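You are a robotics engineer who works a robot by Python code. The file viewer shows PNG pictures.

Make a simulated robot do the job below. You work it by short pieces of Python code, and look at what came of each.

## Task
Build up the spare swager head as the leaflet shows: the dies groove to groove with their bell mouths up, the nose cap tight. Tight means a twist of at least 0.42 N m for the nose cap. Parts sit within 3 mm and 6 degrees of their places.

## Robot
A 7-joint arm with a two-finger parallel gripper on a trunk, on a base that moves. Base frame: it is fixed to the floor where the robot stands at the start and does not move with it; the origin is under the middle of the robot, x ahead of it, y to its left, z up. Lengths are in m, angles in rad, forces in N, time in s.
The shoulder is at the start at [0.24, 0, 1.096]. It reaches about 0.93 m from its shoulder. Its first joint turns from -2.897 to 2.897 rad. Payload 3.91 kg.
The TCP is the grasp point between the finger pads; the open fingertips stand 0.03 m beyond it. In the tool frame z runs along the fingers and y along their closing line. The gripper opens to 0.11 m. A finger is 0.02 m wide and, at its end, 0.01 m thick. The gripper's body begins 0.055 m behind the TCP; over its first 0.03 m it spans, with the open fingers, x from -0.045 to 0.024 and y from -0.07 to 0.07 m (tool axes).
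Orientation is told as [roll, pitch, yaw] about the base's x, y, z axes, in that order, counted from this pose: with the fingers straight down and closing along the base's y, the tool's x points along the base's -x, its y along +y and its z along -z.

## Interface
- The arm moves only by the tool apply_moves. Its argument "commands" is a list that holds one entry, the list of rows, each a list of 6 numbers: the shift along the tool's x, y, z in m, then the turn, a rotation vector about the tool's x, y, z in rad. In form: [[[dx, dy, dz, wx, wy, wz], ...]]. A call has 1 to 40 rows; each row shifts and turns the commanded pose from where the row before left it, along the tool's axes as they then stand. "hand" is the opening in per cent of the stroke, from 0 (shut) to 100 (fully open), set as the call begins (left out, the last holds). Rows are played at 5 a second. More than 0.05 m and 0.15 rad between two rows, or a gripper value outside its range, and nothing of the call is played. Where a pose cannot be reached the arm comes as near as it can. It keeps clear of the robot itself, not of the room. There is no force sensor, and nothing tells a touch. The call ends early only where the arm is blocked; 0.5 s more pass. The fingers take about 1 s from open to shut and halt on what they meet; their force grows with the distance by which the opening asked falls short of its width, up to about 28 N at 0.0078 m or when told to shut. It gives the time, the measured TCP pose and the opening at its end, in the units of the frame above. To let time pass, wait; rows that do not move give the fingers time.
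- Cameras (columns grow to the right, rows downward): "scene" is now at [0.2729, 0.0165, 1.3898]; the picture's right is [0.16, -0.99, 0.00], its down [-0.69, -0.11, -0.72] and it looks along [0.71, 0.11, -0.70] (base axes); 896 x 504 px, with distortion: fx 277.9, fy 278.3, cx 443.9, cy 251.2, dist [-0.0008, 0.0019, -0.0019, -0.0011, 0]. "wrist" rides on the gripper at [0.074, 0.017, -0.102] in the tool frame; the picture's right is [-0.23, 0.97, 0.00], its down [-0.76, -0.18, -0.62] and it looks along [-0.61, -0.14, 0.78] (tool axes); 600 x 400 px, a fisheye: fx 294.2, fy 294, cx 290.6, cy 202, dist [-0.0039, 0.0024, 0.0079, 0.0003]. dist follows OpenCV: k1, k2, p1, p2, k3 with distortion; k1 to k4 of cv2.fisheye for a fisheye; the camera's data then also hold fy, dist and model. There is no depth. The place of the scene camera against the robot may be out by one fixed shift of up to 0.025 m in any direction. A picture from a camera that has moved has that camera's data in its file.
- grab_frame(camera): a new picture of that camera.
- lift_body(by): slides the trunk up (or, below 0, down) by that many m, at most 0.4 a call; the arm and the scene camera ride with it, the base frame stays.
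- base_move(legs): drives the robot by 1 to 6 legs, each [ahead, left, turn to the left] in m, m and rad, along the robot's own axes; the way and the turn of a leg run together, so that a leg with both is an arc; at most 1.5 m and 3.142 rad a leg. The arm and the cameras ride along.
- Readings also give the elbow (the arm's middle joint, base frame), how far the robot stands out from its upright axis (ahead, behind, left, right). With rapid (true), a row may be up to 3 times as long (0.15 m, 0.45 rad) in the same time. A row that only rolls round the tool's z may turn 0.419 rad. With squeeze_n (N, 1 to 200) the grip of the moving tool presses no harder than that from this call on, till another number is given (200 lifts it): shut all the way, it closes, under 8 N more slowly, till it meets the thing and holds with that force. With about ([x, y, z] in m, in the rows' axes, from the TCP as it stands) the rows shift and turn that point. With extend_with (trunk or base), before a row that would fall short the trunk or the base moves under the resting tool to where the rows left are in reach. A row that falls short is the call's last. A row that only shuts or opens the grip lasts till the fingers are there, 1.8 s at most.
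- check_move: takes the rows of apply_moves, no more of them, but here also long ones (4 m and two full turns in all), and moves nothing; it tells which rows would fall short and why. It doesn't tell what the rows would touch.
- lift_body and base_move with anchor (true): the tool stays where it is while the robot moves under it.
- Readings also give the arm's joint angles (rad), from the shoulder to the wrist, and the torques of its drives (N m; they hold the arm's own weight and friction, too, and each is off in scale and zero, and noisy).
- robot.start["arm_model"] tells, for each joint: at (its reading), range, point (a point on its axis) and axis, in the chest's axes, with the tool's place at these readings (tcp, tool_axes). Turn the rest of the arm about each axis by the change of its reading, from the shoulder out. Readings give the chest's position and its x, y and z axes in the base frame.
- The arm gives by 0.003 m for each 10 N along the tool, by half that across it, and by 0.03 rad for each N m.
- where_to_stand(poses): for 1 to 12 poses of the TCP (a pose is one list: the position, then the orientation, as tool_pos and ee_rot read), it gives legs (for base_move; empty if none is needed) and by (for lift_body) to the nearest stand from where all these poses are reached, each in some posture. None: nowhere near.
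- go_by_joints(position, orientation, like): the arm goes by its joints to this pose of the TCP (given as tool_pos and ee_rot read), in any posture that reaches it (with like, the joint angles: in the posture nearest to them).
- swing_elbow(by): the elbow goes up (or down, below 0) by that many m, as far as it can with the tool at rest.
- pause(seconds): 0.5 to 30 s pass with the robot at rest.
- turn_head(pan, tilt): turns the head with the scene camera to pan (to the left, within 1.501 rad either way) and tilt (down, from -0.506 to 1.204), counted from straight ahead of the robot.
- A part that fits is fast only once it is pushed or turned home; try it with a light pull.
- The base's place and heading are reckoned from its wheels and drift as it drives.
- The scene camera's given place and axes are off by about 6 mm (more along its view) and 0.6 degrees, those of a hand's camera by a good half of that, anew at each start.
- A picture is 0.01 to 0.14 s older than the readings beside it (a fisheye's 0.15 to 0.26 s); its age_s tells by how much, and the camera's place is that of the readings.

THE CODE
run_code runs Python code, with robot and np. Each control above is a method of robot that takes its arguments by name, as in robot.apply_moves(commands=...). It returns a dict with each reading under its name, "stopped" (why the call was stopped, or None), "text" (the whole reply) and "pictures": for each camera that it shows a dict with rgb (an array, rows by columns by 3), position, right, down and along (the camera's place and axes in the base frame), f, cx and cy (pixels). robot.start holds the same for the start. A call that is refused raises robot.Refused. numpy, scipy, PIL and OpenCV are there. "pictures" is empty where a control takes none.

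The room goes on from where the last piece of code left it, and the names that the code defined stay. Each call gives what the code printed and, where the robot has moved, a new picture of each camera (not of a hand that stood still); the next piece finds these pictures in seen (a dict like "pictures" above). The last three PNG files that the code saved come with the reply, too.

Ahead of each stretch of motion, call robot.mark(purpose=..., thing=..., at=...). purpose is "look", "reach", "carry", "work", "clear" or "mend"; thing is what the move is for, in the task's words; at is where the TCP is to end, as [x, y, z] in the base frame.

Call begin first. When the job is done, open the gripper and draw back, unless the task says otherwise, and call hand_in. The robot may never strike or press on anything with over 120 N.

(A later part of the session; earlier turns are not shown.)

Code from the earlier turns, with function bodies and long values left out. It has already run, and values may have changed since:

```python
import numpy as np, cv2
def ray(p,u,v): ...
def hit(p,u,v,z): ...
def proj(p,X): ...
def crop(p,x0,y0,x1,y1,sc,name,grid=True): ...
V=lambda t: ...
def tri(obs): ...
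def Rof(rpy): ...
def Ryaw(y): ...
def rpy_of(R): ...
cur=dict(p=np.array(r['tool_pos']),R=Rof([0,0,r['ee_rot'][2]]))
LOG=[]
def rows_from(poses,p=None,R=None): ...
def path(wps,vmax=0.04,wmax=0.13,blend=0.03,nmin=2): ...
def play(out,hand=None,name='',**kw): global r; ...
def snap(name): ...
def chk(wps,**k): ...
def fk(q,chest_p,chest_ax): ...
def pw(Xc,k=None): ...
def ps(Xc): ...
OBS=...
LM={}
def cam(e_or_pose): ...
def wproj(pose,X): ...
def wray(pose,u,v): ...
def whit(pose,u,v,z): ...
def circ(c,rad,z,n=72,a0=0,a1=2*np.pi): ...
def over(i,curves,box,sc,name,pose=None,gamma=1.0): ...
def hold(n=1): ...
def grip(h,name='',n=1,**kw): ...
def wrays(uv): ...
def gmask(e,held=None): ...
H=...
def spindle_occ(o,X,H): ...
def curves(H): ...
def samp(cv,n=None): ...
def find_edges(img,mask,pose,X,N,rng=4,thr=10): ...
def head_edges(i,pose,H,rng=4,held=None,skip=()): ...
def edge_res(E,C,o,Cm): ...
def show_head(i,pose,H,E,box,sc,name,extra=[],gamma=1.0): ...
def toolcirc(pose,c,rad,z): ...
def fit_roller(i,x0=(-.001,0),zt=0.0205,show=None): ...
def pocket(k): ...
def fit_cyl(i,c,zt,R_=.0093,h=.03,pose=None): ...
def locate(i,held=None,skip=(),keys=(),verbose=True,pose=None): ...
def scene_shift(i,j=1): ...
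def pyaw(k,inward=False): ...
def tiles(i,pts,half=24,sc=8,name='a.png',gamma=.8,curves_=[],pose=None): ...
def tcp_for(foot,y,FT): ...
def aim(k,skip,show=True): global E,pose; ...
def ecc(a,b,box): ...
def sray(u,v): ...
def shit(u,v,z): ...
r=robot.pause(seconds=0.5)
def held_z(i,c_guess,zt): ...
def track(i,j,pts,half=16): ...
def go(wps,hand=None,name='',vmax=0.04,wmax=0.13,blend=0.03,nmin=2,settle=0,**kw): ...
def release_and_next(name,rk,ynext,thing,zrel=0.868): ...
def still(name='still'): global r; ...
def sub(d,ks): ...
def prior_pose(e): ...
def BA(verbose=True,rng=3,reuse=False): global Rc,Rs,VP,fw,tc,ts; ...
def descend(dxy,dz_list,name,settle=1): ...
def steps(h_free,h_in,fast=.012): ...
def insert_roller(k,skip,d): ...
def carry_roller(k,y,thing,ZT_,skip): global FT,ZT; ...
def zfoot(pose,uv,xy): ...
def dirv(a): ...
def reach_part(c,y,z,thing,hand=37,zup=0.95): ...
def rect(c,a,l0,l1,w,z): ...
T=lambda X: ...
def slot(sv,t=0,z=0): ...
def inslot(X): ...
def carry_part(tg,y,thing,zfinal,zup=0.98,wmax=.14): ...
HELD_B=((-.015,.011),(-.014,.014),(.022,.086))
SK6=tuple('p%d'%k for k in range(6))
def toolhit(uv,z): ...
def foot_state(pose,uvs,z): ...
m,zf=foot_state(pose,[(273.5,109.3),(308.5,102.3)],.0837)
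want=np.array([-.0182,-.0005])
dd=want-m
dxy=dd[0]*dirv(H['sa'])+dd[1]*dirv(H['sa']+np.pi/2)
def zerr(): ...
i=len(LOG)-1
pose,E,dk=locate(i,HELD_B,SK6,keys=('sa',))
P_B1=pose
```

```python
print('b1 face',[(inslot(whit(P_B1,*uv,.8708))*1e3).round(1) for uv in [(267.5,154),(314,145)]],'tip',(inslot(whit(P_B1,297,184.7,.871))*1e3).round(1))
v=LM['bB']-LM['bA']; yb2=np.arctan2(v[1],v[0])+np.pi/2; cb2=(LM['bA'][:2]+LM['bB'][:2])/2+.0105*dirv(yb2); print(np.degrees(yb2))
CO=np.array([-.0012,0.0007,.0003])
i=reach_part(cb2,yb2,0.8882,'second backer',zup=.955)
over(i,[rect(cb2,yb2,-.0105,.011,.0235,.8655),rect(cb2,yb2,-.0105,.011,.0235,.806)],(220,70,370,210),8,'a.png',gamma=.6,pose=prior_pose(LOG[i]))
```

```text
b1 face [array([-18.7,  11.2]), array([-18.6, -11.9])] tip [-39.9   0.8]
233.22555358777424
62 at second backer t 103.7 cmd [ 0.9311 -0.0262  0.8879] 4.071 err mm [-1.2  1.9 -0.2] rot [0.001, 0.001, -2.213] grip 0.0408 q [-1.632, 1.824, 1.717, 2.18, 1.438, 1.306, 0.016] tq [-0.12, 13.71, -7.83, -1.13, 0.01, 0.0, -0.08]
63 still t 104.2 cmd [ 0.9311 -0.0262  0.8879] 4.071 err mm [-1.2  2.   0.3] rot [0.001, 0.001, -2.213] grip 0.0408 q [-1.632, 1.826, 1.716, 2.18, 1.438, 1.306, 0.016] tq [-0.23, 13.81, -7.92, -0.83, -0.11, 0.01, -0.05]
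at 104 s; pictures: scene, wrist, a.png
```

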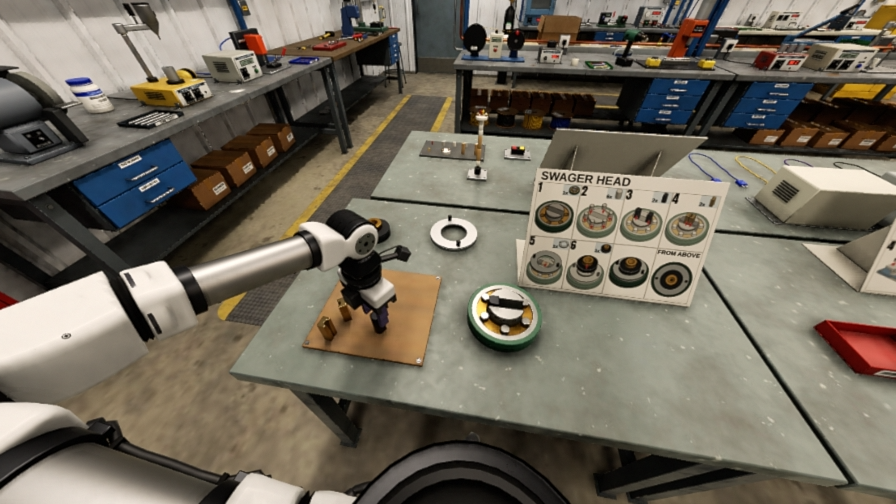

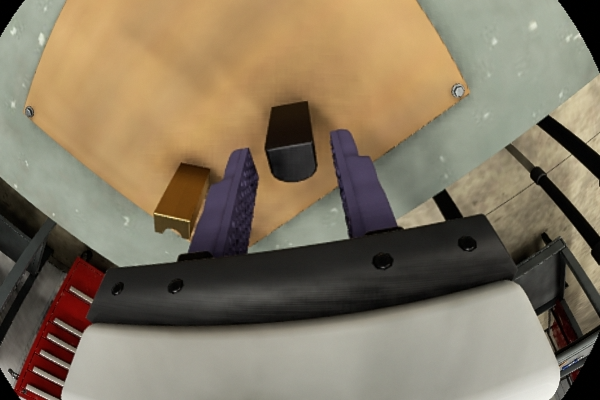

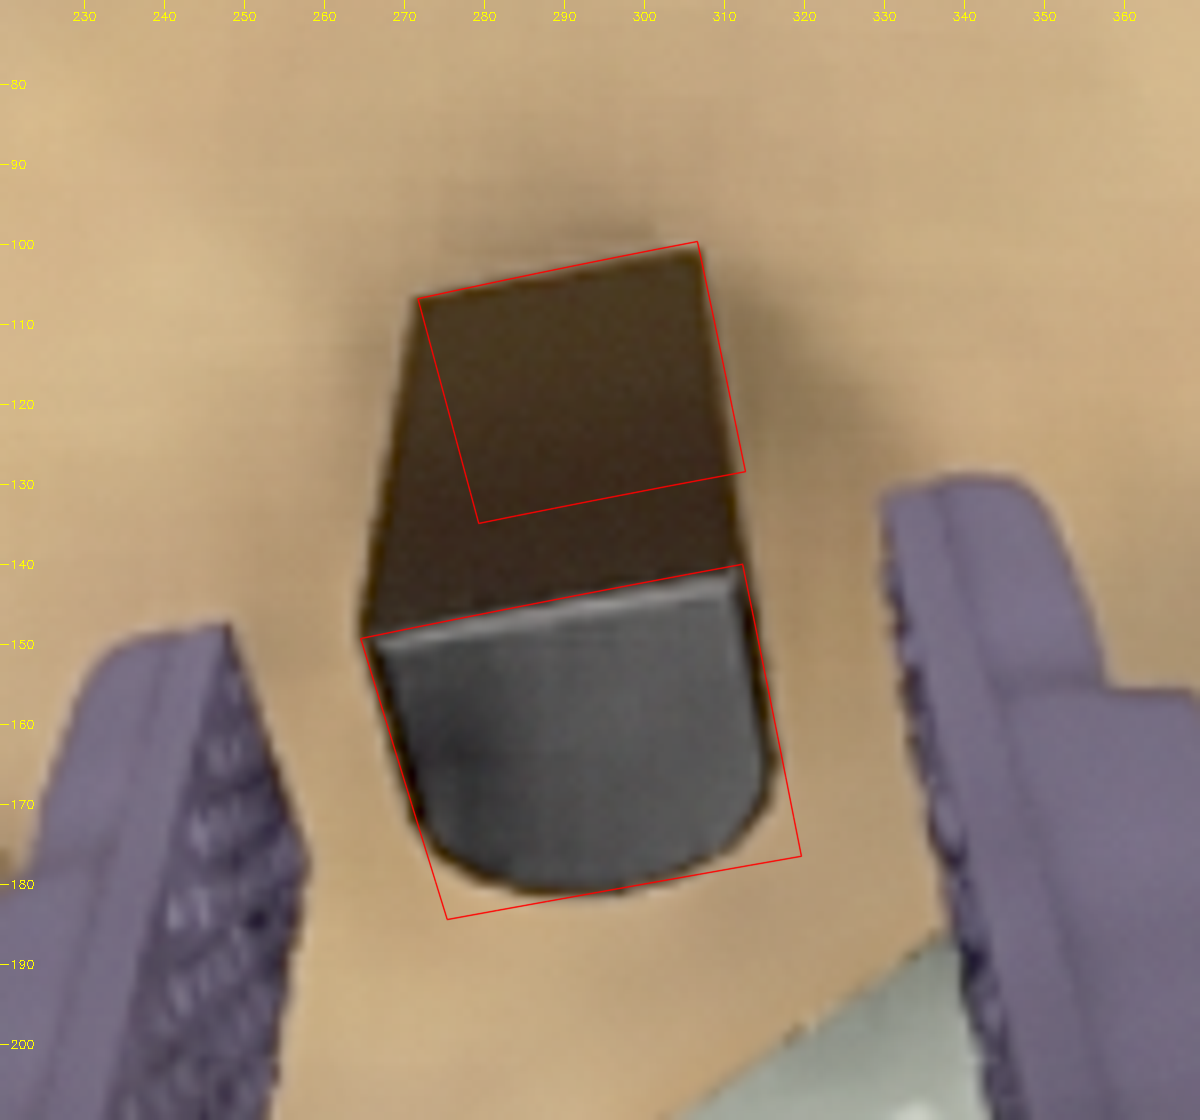

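```python
OBS[i]=dict(bA=(312,141),bB=(265.3,149.5),nr=(458.3,91),fl=(29.7,112.3)); BA(False,2); p,R=VP[i]; print('true-cmd',(p-LOG[i]['p'])*1e3,T(LM['bA']),T(LM['bB']),'foot',T(whit(VP[i],307,100.2,.806)),T(whit(VP[i],271.3,106.7,.806)))
ZF=float((R.T@(whit(VP[i],290,103.5,.806)-p))[2])
grip(0,'grip b2')
yE=H['sa']+2*np.pi; FB=np.array([.0092,0,ZF])
i=carry_part(tcp_for(slot(.0183,0,.868),yE,FB),yE,'second backer',0.895)
pose,E,dk=locate(i,HELD_B,SK6+('s+','s-'))
show_head(i,pose,H,E,(190,0,400,210),6,'a.png',gamma=.55)
```

```text
true-cmd [-1.27946981  1.28240918  0.278354  ] [ 9.9 11.7 22.9] [ 10.2 -11.   22.8] foot [ 9.9 12.1 82.2] [ 10.5 -11.8  82.2]
64 grip b2 t 105.0 cmd [ 0.9311 -0.0262  0.8879] 4.071 err mm [-1.   1.7  0.8] rot [0.001, 0.001, -2.213] grip 0.0236 q [-1.632, 1.826, 1.716, 2.18, 1.438, 1.307, 0.016] tq [-0.42, 13.32, -7.58, -1.26, -0.15, 0.09, -0.01]
65 above slot t 109.6 cmd [1.2437 0.0181 0.9499] 6.171 err mm [-1.3  1.6 -0.3] rot [0.0, 0.0, -0.121] grip 0.0236 q [-0.822, 1.874, 1.595, 2.066, 1.311, 1.407, -2.782] tq [-0.53, 14.61, -9.12, -2.09, -0.13, 0.05, -0.01]
66 still t 110.1 cmd [1.2437 0.0181 0.9499] 6.171 err mm [-1.4  1.5 -0.1] rot [-0.001, -0.002, -0.114] grip 0.0236 q [-0.822, 1.876, 1.595, 2.066, 1.309, 1.405, -2.791] tq [0.1, 14.08, -9.03, -2.19, -0.03, 0.07, -0.03]
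locate 66 d [-0.1 -0.5 -0.5 -1.1 -0.9  0. ] n {'Rw': 57, 'Ri': 58, 'Rs': 41} med 0.17 true-cmd [-1.8  1.2 -1.1] [-0.0017 -0.0027 -0.1132]
at 110 s; pictures: scene, wrist, a.png
```

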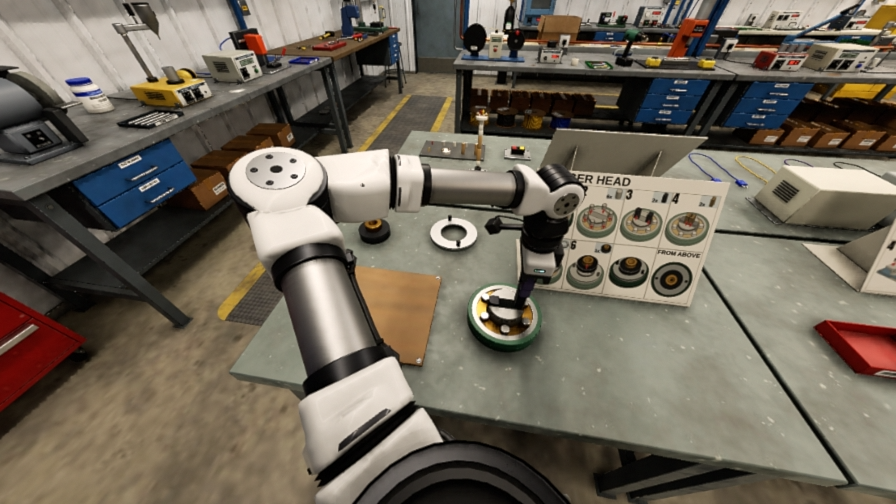

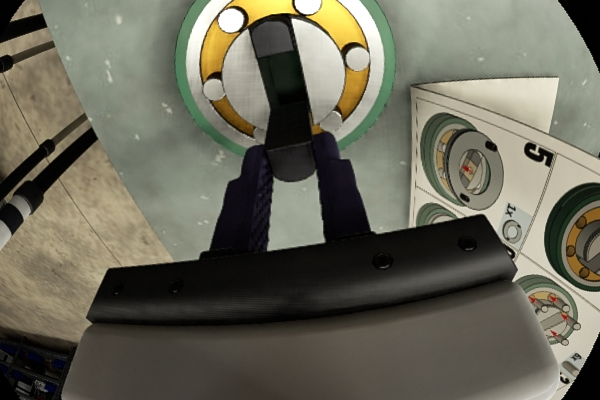

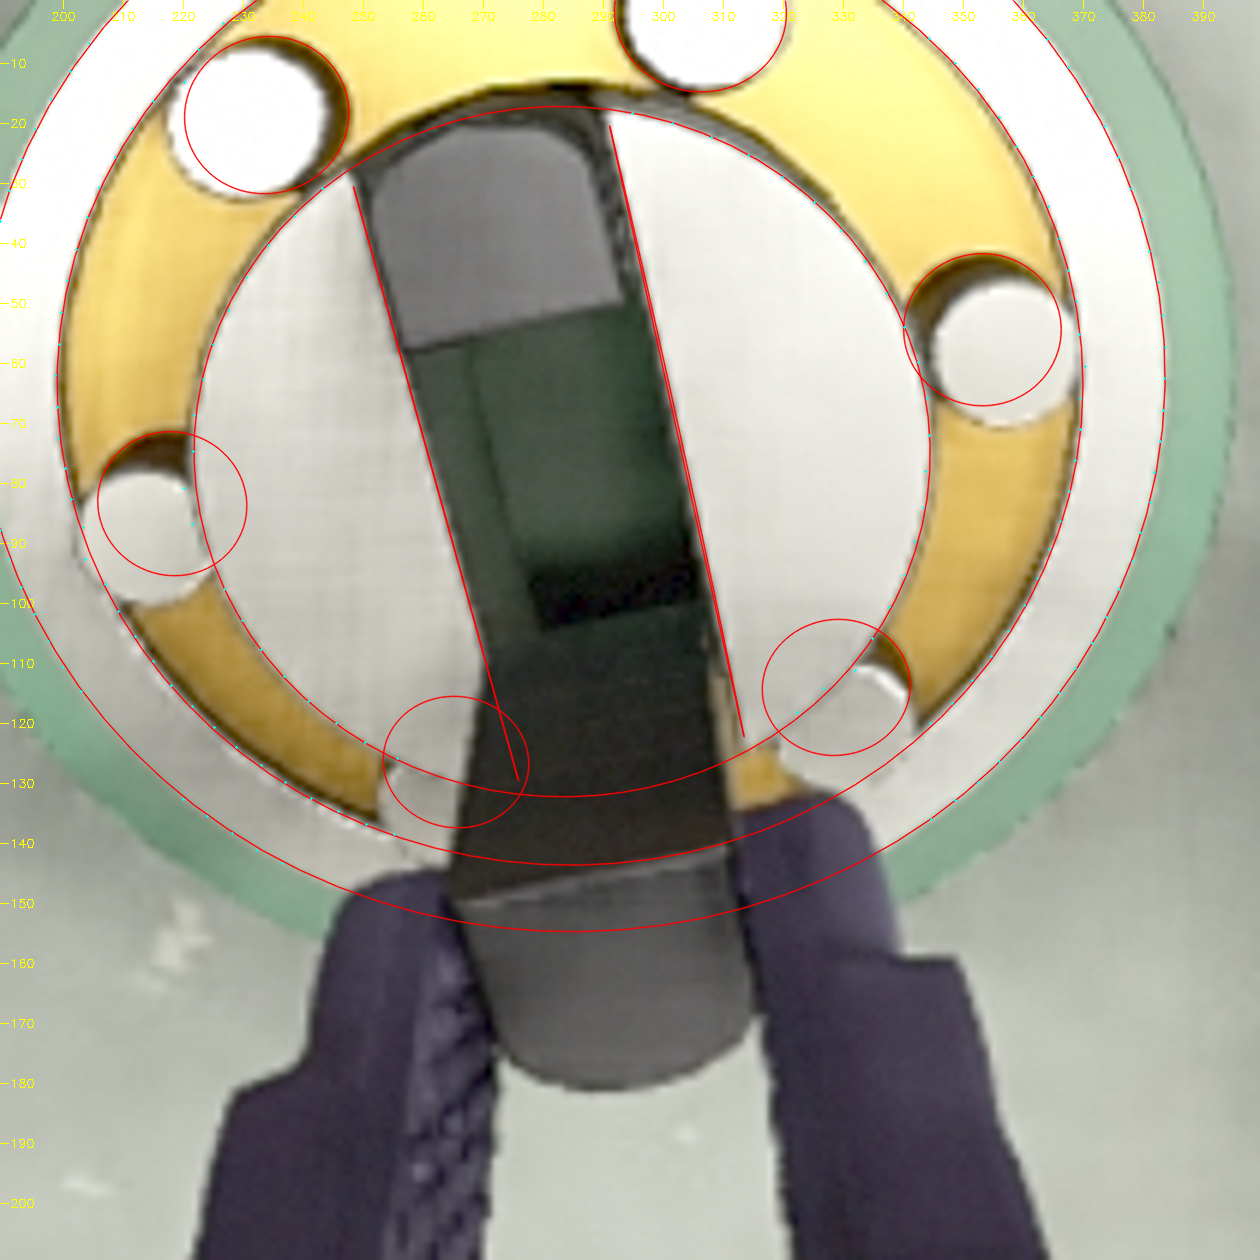

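```python
print('b1',[(inslot(whit(pose,*uv,.8712))*1e3).round(1) for uv in [(256.7,58.3),(293.7,50),(269,20.3)]])
UB=[(271.3,106.7),(307,100.2)]
m,zf=foot_state(pose,UB,ZF); foot_state(pose,[(264.3,150),(311,140.8)],ZF-.0593)
want=np.array([.0182,0]); dd=want-m; dxy=dd[0]*dirv(H['sa'])+dd[1]*dirv(H['sa']+np.pi/2); print(dd,dxy)
descend(dxy,steps(zf-H['zs'],.004)+[.006,.008,.007,.004,.003,.0025,.0025],'enter slot',settle=1); i=still()
pose,E,dk=locate(i,HELD_B,SK6+('s+','s-')); m,zf=foot_state(pose,UB,ZF); print(zerr())
```

```text
b1 [array([-18.4, -11.6]), array([-18.3,  11.2]), array([-39.6,   1.3])]
tool [[10.5, -11.8, 82.2], [9.9, 12.1, 82.2]] slot coords [[16.6, -11.5], [17.2, 12.3]] z 0.8665
tool [[10.0, -11.7, 22.9], [10.1, 11.3, 22.9]] slot coords [[16.9, -11.4], [16.9, 11.7]] z 0.9258
[ 0.00126795 -0.00040791] [ 0.0012144  -0.00054709]
67 enter slot t 112.9 cmd [1.2449 0.0175 0.9079] 6.171 err mm [-0.7  0.3  1.5] rot [-0.001, -0.002, -0.114] grip 0.0236 q [-0.801, 1.834, 1.681, 2.08, 1.389, 1.347, -2.817] tq [-0.18, 14.08, -8.74, -1.26, 0.05, 0.05, -0.08]
68 still t 113.4 cmd [1.2449 0.0175 0.9079] 6.171 err mm [-0.7  0.2  1.7] rot [-0.001, -0.002, -0.114] grip 0.0236 q [-0.801, 1.834, 1.681, 2.08, 1.389, 1.349, -2.817] tq [-0.34, 14.83, -8.97, -1.34, -0.06, 0.06, -0.07]
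locate 68 d [-0.5  0.7 -1.  -1.  -2.2 -0. ] n {'Rw': 51, 'Ri': 52, 'Rs': 37} med 0.15 true-cmd [-1.7  1.4  0.3] [-0.0018 -0.0029 -0.1129]
tool [[10.5, -11.8, 82.2], [9.9, 12.1, 82.2]] slot coords [[17.9, -11.8], [18.5, 12.1]] z 0.826
0.0016866016978493992
at 113 s; pictures: scene, wrist
```

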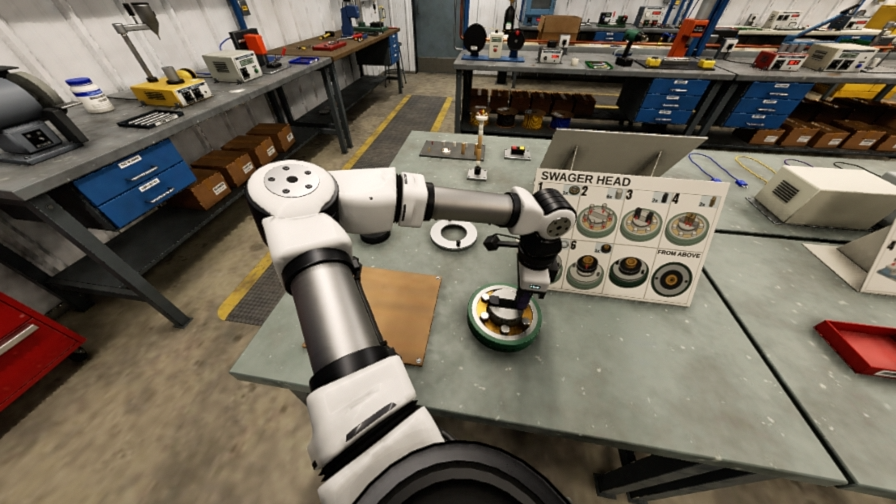

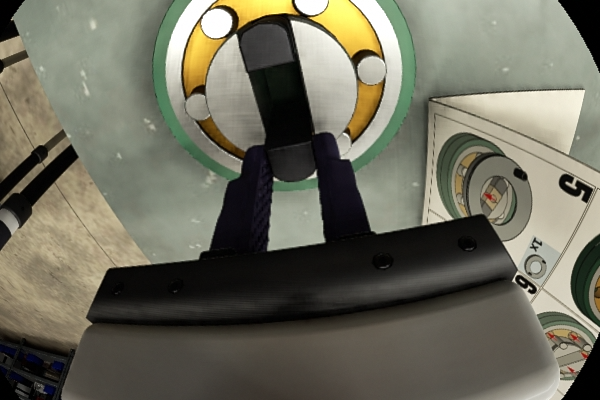

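```python
descend(.0003*dirv(H['sa']),[.003,.004,.003,.002,.0012,.0008],'floor',settle=1)
robot.mark(purpose="clear", thing="second backer", at=[float(cur['p'][0]),float(cur['p'][1]),0.955])
grip(37,'open b2'); i=len(LOG)-1
pose,E,dk=locate(i,HELD_B,SK6+('s+','s-')); P_B2=pose; I_B2=i
show_head(i,pose,H,E,(210,0,370,210),6,'b.png',gamma=.55)
ad=np.radians(205.9); yd1=ad+np.pi; bk=(LM['d1bn'][:2]+LM['d1bf'][:2])/2; cd1=bk+.0100*dirv(ad)
CO=np.array([-.0014,0.0012,.0003])
i=reach_part(cd1,yd1,0.8884,'first die',zup=.955)
over(i,[rect(cd1,ad,-.010,.0066,.0238,.8657),rect(cd1,ad,-.010,.0066,.0238,.806)],(220,70,370,210),8,'a.png',gamma=.7,pose=prior_pose(LOG[i]))
```

```text
69 floor t 115.0 cmd [1.2452 0.0175 0.8939] 6.171 err mm [-1.4  1.4  0.9] rot [-0.001, -0.002, -0.114] grip 0.0236 q [-0.792, 1.817, 1.71, 2.08, 1.417, 1.33, -2.826] tq [0.36, 13.72, -8.17, -1.12, 0.11, -0.13, -0.08]
70 open b2 t 115.8 cmd [1.2452 0.0175 0.8939] 6.171 err mm [-1.9  1.3  0.2] rot [0.001, 0.0, -0.114] grip 0.0408 q [-0.791, 1.817, 1.714, 2.08, 1.421, 1.328, -2.826] tq [-0.13, 13.47, -7.95, -0.9, -0.09, 0.03, -0.06]
locate 70 d [ 0.1 -0.2 -0.7 -1.3 -0.5  0. ] n {'Rw': 58, 'Ri': 48, 'Rs': 32} med 0.15 true-cmd [-1.3  1.4 -0.6] [-0.0003 -0.0005 -0.1129]
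71 at first die t 119.2 cmd [0.847  0.0014 0.8881] 6.735 err mm [-0.5  2.4  2.1] rot [0.003, 0.0, 0.444] grip 0.0408 q [-1.662, 1.759, 1.703, 1.957, 1.443, 1.377, -2.4] tq [-0.63, 15.29, -8.19, -0.55, 0.06, -0.01, -0.11]
72 still t 119.7 cmd [0.847  0.0014 0.8881] 6.735 err mm [-0.3  2.2  2.3] rot [0.003, 0.002, 0.444] grip 0.0408 q [-1.662, 1.759, 1.703, 1.957, 1.443, 1.377, -2.4] tq [-0.02, 15.12, -8.61, -1.06, -0.05, 0.04, -0.04]
at 120 s; pictures: scene, wrist, b.png, a.png
```

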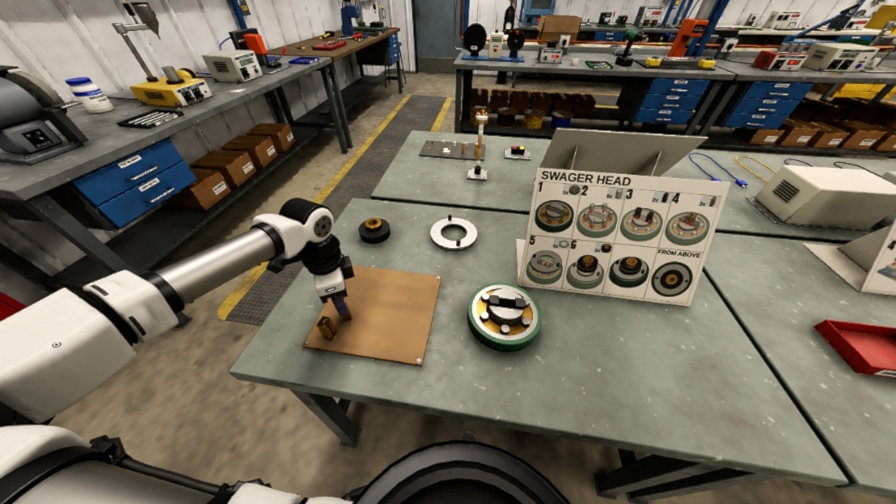

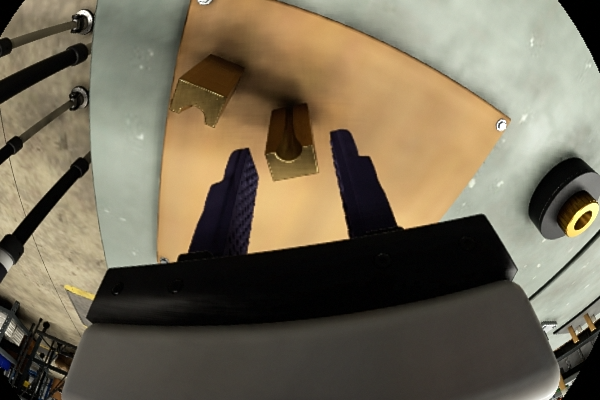

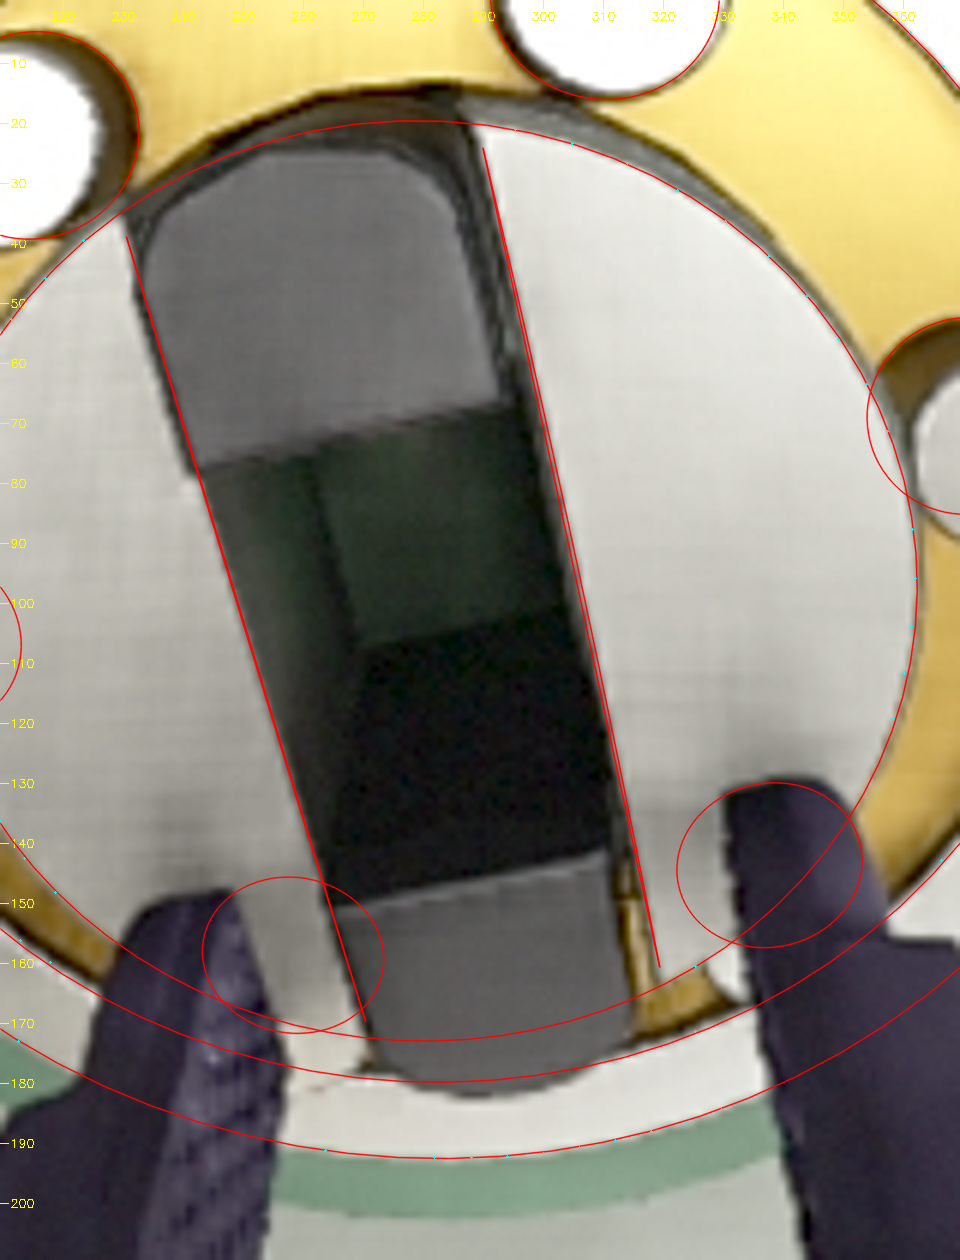

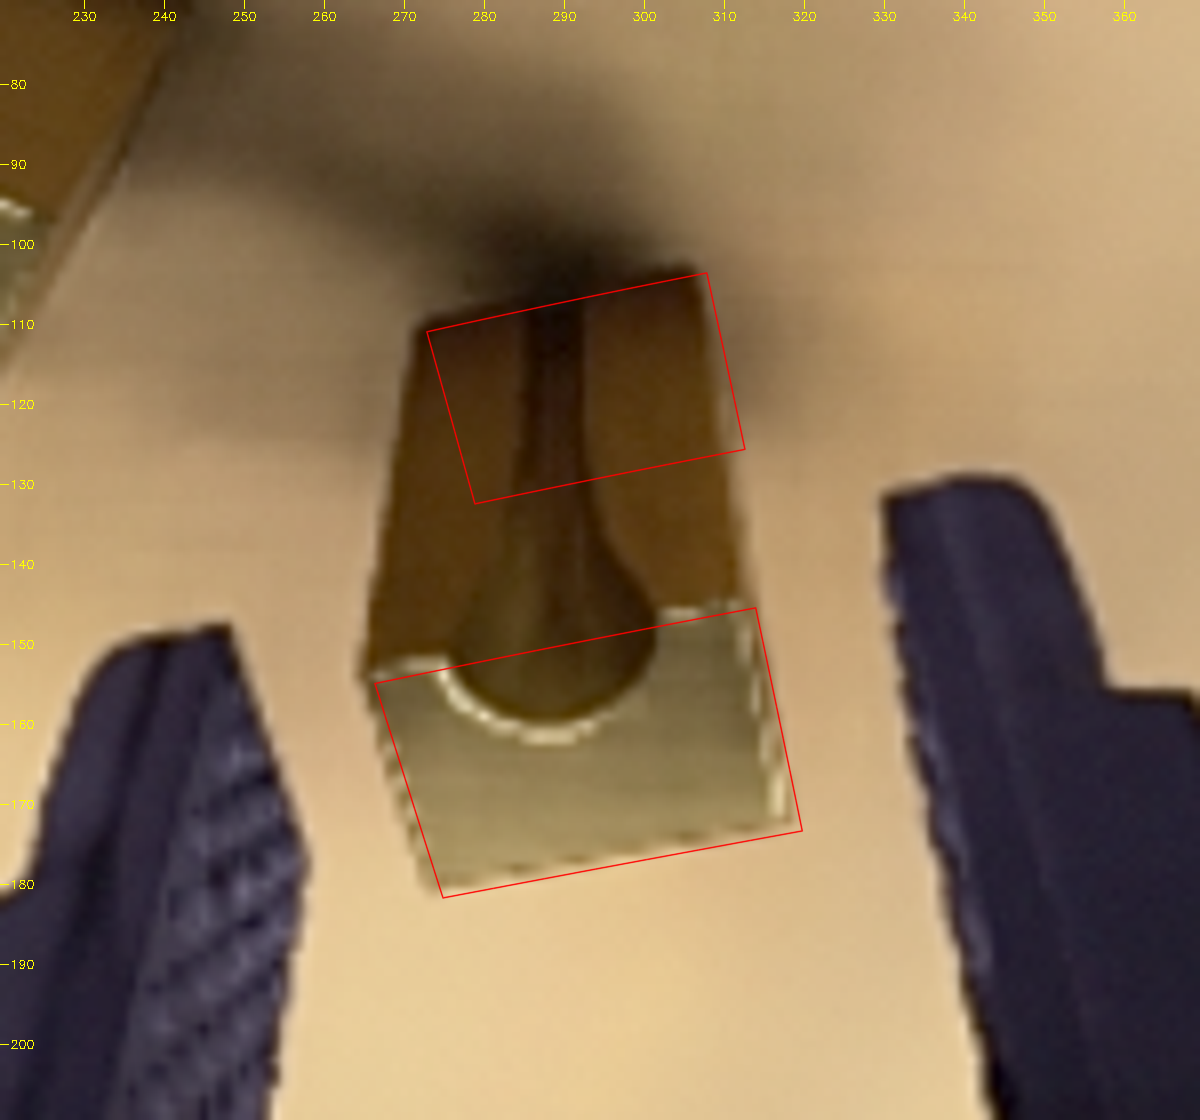

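```python
I_D1=i
print('b1',[(inslot(whit(P_B2,*uv,.8712))*1e3).round(1) for uv in [(241,78.3),(295,66.5)]],'b2',[(inslot(whit(P_B2,*uv,.8712))*1e3).round(1) for uv in [(264,150.3),(311,140.8),(293,182)]])
OBS[i]=dict(d1fn=(264.5,153.7),d1ff=(312.5,144.7),d1bn=(273.5,181.2),d1bf=(318.6,172.5),fl=(501.7,125.5))
BA(False,2); p,R=VP[i]; print('true-cmd',(p-LOG[i]['p'])*1e3,[T(LM[k]) for k in ['d1fn','d1ff','d1bn','d1bf']],'foot',T(whit(VP[i],271.5,109.5,.806)),T(whit(VP[i],306.5,102.3,.806)))
print('outer',[T(whit(VP[i],*uv,.8652)) for uv in [(264.2,153.7),(312.7,144.5),(273.3,181.4),(318.8,172.6)]])
ZF=float((R.T@(whit(VP[i],290,106,.806)-p))[2])
over(i,[LM['d2ff'][None]],(155,45,255,135),10,'b.png',gamma=.7,pose=VP[i])
grip(0,'grip d1')
over(-1,[],(220,70,370,210),8,'a.png',gamma=.7)
```

```text
b1 [array([-18.6, -11.9]), array([-18.3,  11.8])] b2 [array([ 18.6, -11.5]), array([18.4, 11.6]), array([40. , -1.8])]
true-cmd [-0.38366718  1.50626449  0.34354084] [array([  8. , -11.9,  22.6]), array([ 7.9, 11.7, 22.7]), array([ -8.8, -11.7,  22.6]), array([-8.4, 11.9, 22.6])] foot [  8.3 -12.1  82.4] [ 8.4 11.5 82.4]
outer [array([  7.8, -12.3,  23.2]), array([ 7.8, 11.8, 23.2]), array([ -9.3, -12.1,  23.2]), array([-8.9, 12. , 23.3])]
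73 grip d1 t 120.7 cmd [0.847  0.0014 0.8881] 6.735 err mm [-0.3  2.1  2.4] rot [0.001, 0.0, 0.449] grip 0.0235 q [-1.662, 1.761, 1.703, 1.958, 1.443, 1.377, -2.403] tq [-0.11, 14.92, -8.39, -1.24, 0.02, 0.02, -0.09]
at 121 s; pictures: scene, wrist, b.png, a.png
```

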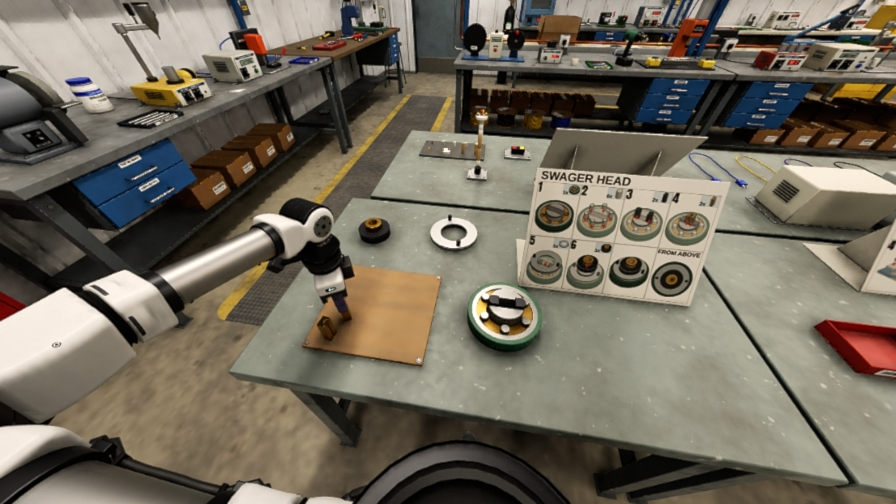

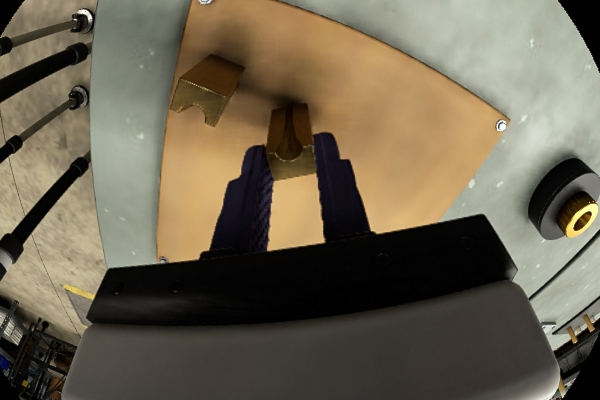

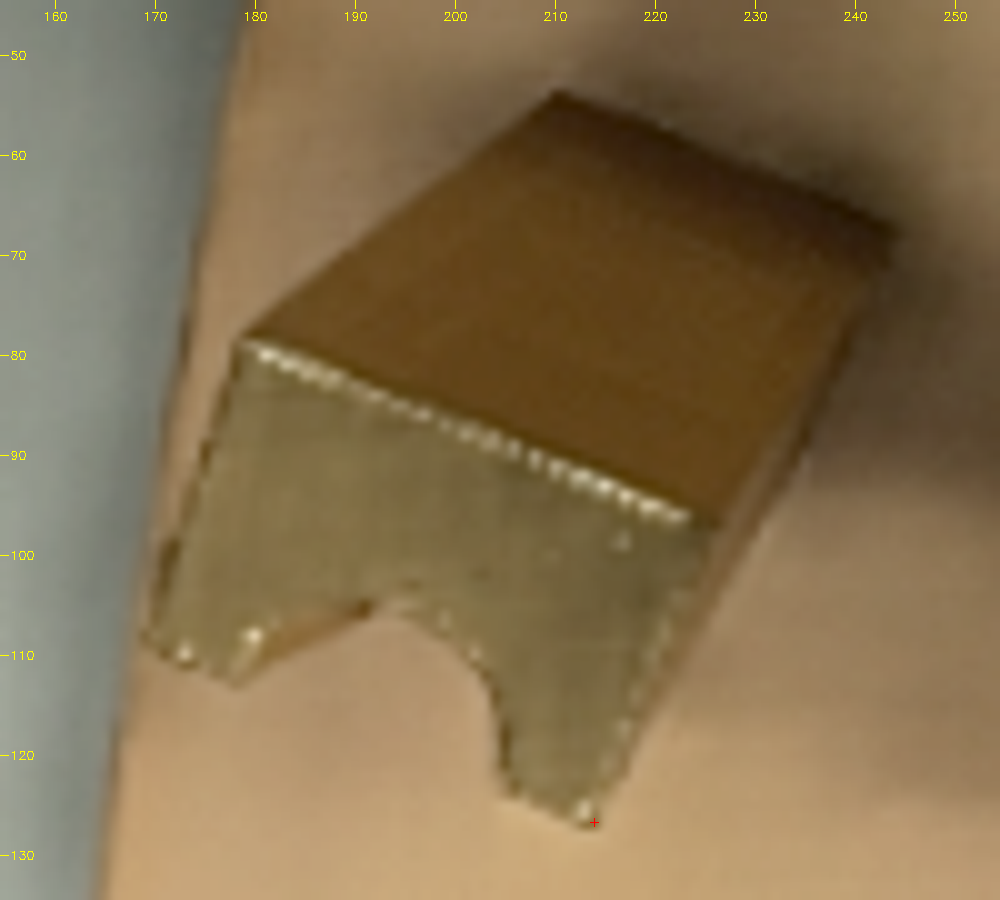

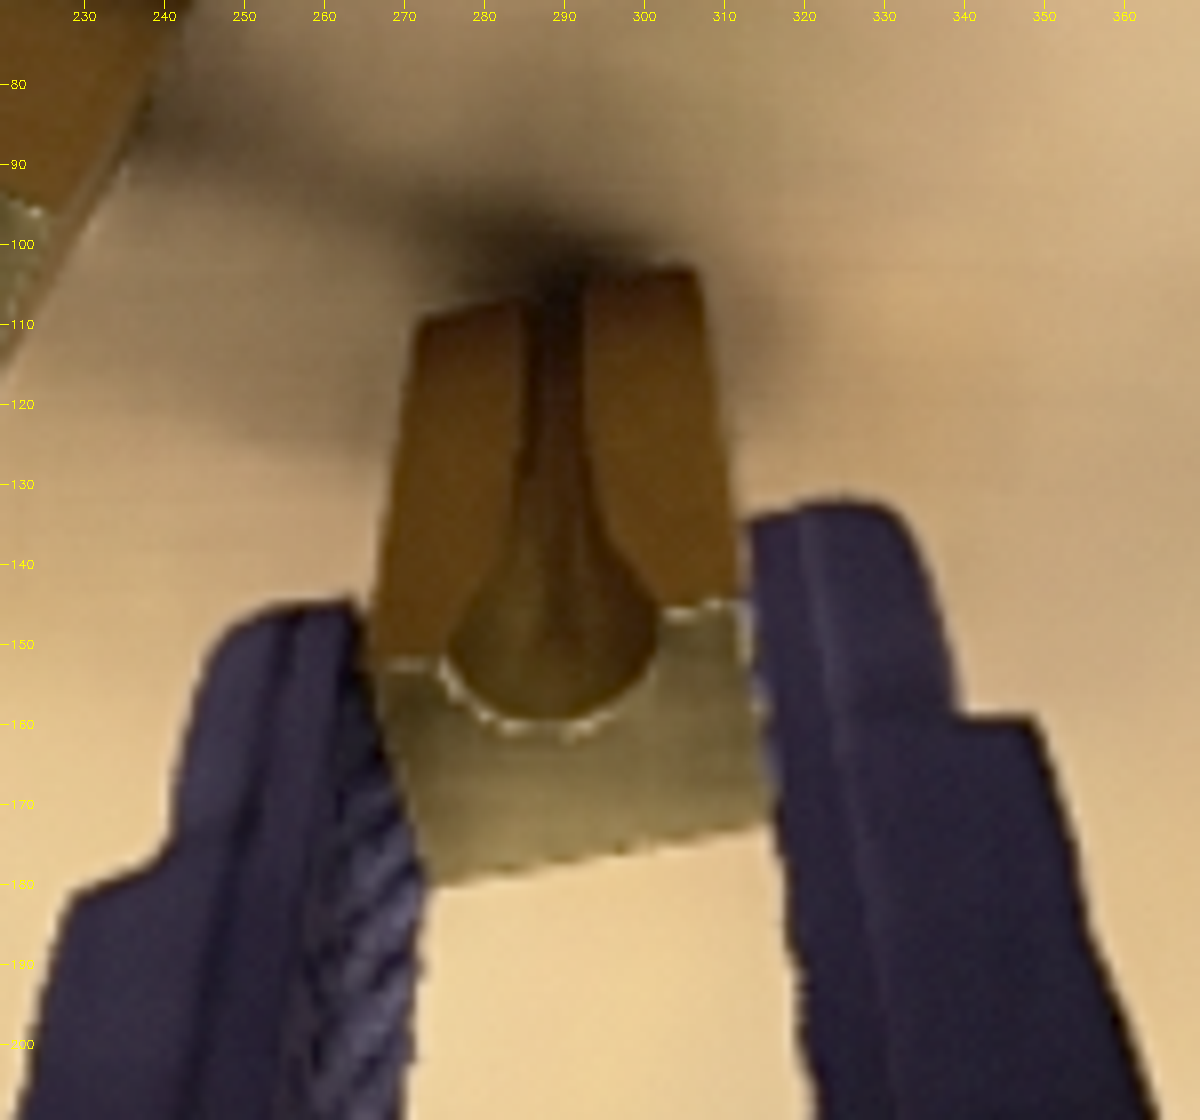

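```python
print('d2',[whit(VP[I_D1],*uv,.8655).round(4).tolist() for uv in [(178,78.7),(226.3,96.8),(214.3,127.5),(168.5,108.5)]],[whit(VP[I_D1],*uv,.806).round(4).tolist() for uv in [(210.3,53.3),(244.7,67.3)]])
FB=np.array([.0083,-.0002,ZF]); CO=np.array([-.0014,0.0012,-.0003])
i=carry_part(tcp_for(slot(-.0007,0,.878),yE,FB),yE,'first die',0.895,zup=.988)
HELD_D=((-.011,.011),(-.014,.014),(.021,.085)); SKS=SK6+('s+','s-')
pose,E,dk=locate(i,HELD_D,SKS)
show_head(i,pose,H,E,(210,10,370,200),7,'a.png',gamma=.55)
```

```text
d2 [[0.8137, -0.0572, 0.8655], [0.819, -0.0337, 0.8655], [0.8354, -0.0376, 0.8655], [0.8291, -0.0611, 0.8655]] [[0.8133, -0.0573, 0.806], [0.819, -0.034, 0.806]]
74 above slot t 124.1 cmd [1.2241 0.02   0.9607] 6.171 err mm [-1.5  1.5  1.5] rot [-0.001, -0.002, -0.113] grip 0.0235 q [-0.88, 1.927, 1.583, 2.073, 1.26, 1.393, -2.735] tq [-1.09, 13.93, -8.61, -2.59, -0.02, -0.02, -0.06]
75 still t 124.6 cmd [1.2241 0.02   0.9607] 6.171 err mm [-1.7  1.5  1.1] rot [-0.001, -0.002, -0.113] grip 0.0235 q [-0.88, 1.925, 1.585, 2.073, 1.26, 1.391, -2.735] tq [-0.32, 13.8, -8.43, -2.36, -0.03, 0.06, -0.1]
locate 75 d [ 0.1  0.4 -0.3 -0.2 -1.  -0. ] n {'Rw': 71, 'Ri': 71, 'Rs': 37} med 0.13 true-cmd [-2.   1.7  0.1] [-0.0022 -0.0016 -0.1123]
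at 125 s; pictures: scene, wrist, a.png
```

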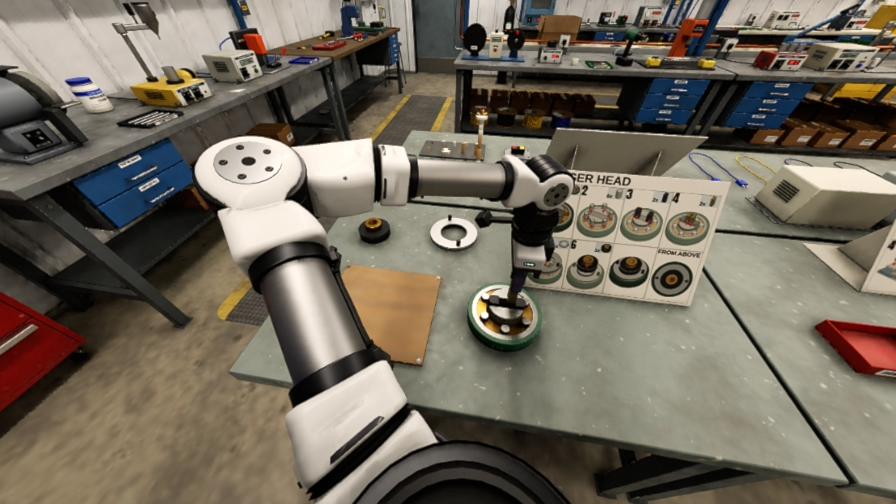

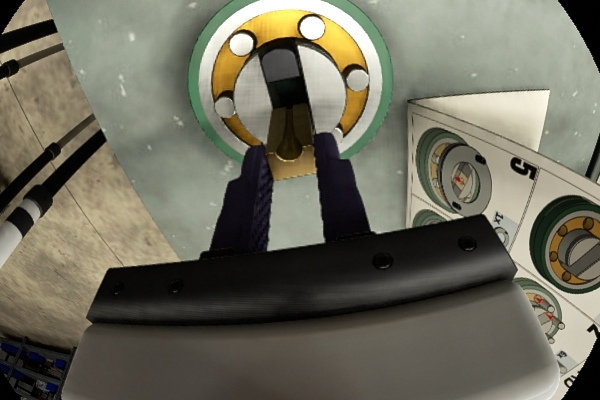

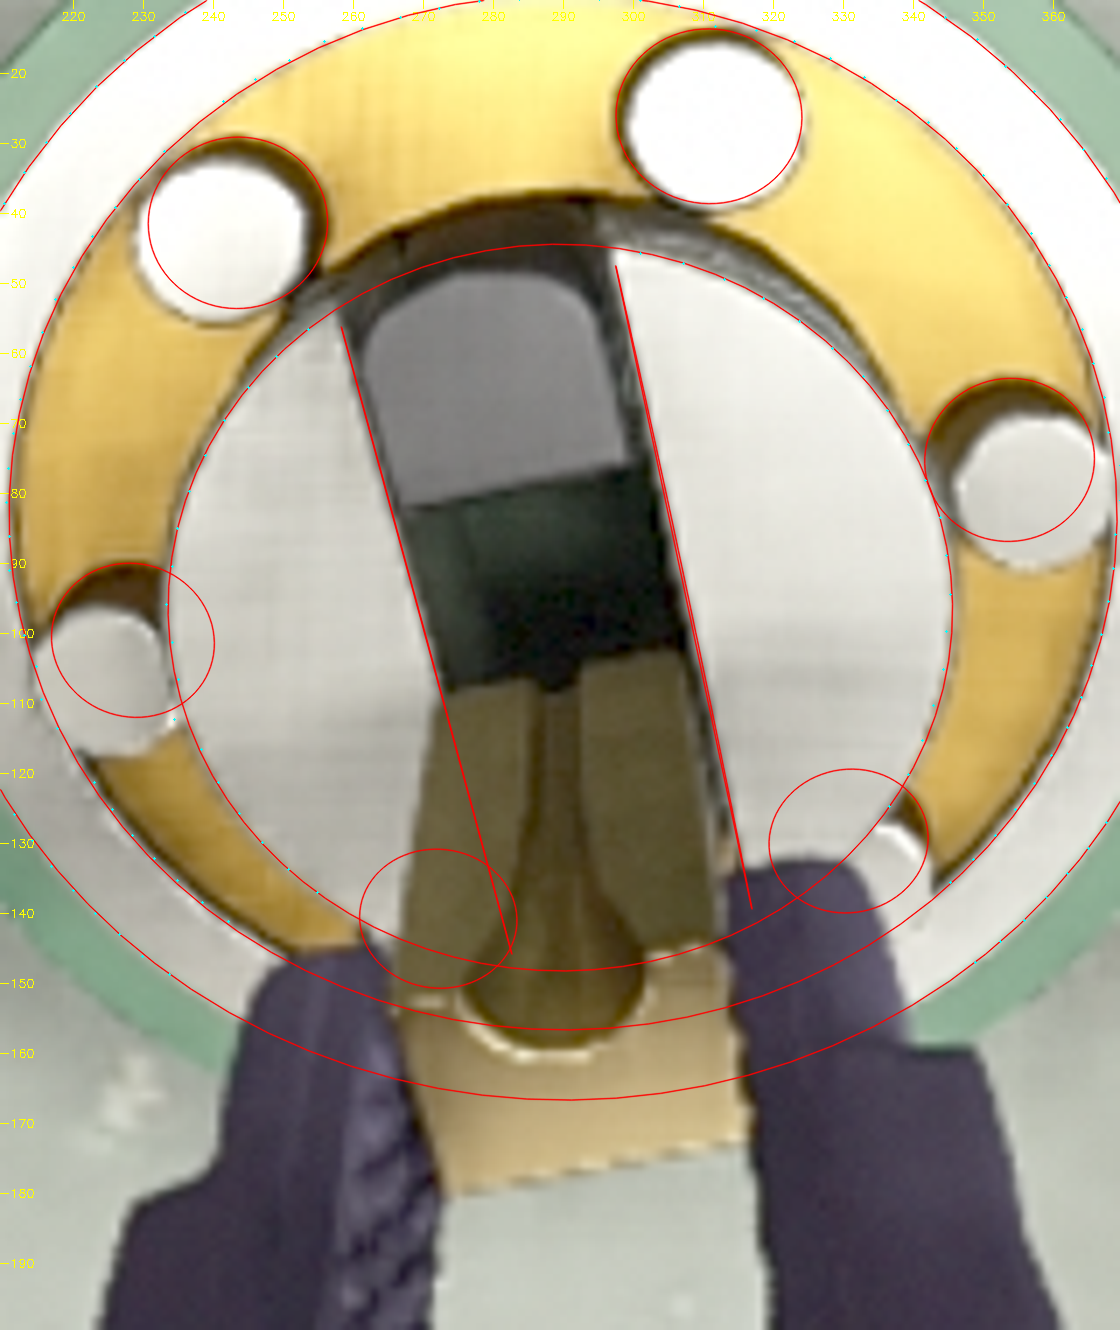

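```python
UD=[(271.7,108.8),(306.7,102)]
m,zf=foot_state(pose,UD,ZF)
want=np.array([-.001,0]); dd=want-m; dxy=dd[0]*dirv(H['sa'])+dd[1]*dirv(H['sa']+np.pi/2); print(dd,dxy)
descend(dxy,[.002,.003,.004,.004,.003,.003,.003],'enter slot',settle=1)
assert zerr()<.003
h=zf-.022-.8155
w=np.array([1,2,2.5,2.5,2,1.3,1,1,.8]); descend((0,0),list(w/w.sum()*h),'down',settle=1); i=still()
pose,E,dk=locate(i,HELD_D,SKS); m,zf=foot_state(pose,UD,ZF); print(zerr())
show_head(i,pose,H,E,(220,60,370,210),8,'a.png',gamma=.55)
```

```text
tool [[8.8, -11.9, 82.4], [8.6, 11.7, 82.4]] slot coords [[-1.7, -11.5], [-1.5, 12.1]] z 0.8784
[ 0.00060964 -0.00031656] [ 0.00057053 -0.00038258]
76 enter slot t 126.3 cmd [1.2246 0.0196 0.9387] 6.171 err mm [-0.4  0.7  1.6] rot [0.007, 0.0, -0.113] grip 0.0235 q [-0.873, 1.906, 1.628, 2.094, 1.311, 1.353, -2.756] tq [0.19, 13.14, -8.22, -1.26, -0.79, 0.46, -0.07]
77 down t 128.4 cmd [1.2246 0.0196 0.8978] 6.171 err mm [-0.2  0.5  1.3] rot [0.004, 0.001, -0.113] grip 0.0235 q [-0.846, 1.861, 1.719, 2.1, 1.393, 1.3, -2.78] tq [0.52, 12.9, -7.81, -0.47, -0.77, 0.29, 0.04]
78 still t 128.9 cmd [1.2246 0.0196 0.8978] 6.171 err mm [-0.2  0.5  1.3] rot [0.004, 0.001, -0.113] grip 0.0235 q [-0.846, 1.861, 1.719, 2.1, 1.391, 1.3, -2.78] tq [0.28, 13.02, -8.2, -0.4, -0.83, 0.3, -0.06]
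locate 78 d [-0.5  0.2 -0.1 -0.8 -0.4 -0. ] n {'Rw': 70, 'Ri': 65, 'Rs': 31} med 0.17 true-cmd [-1.6  0.9  0.1] [ 0.0034  0.001  -0.1136]
tool [[8.8, -11.9, 82.4], [8.6, 11.7, 82.4]] slot coords [[-0.9, -12.1], [-0.6, 11.5]] z 0.8155
0.0012746312810784088
at 129 s; pictures: scene, wrist, a.png
```

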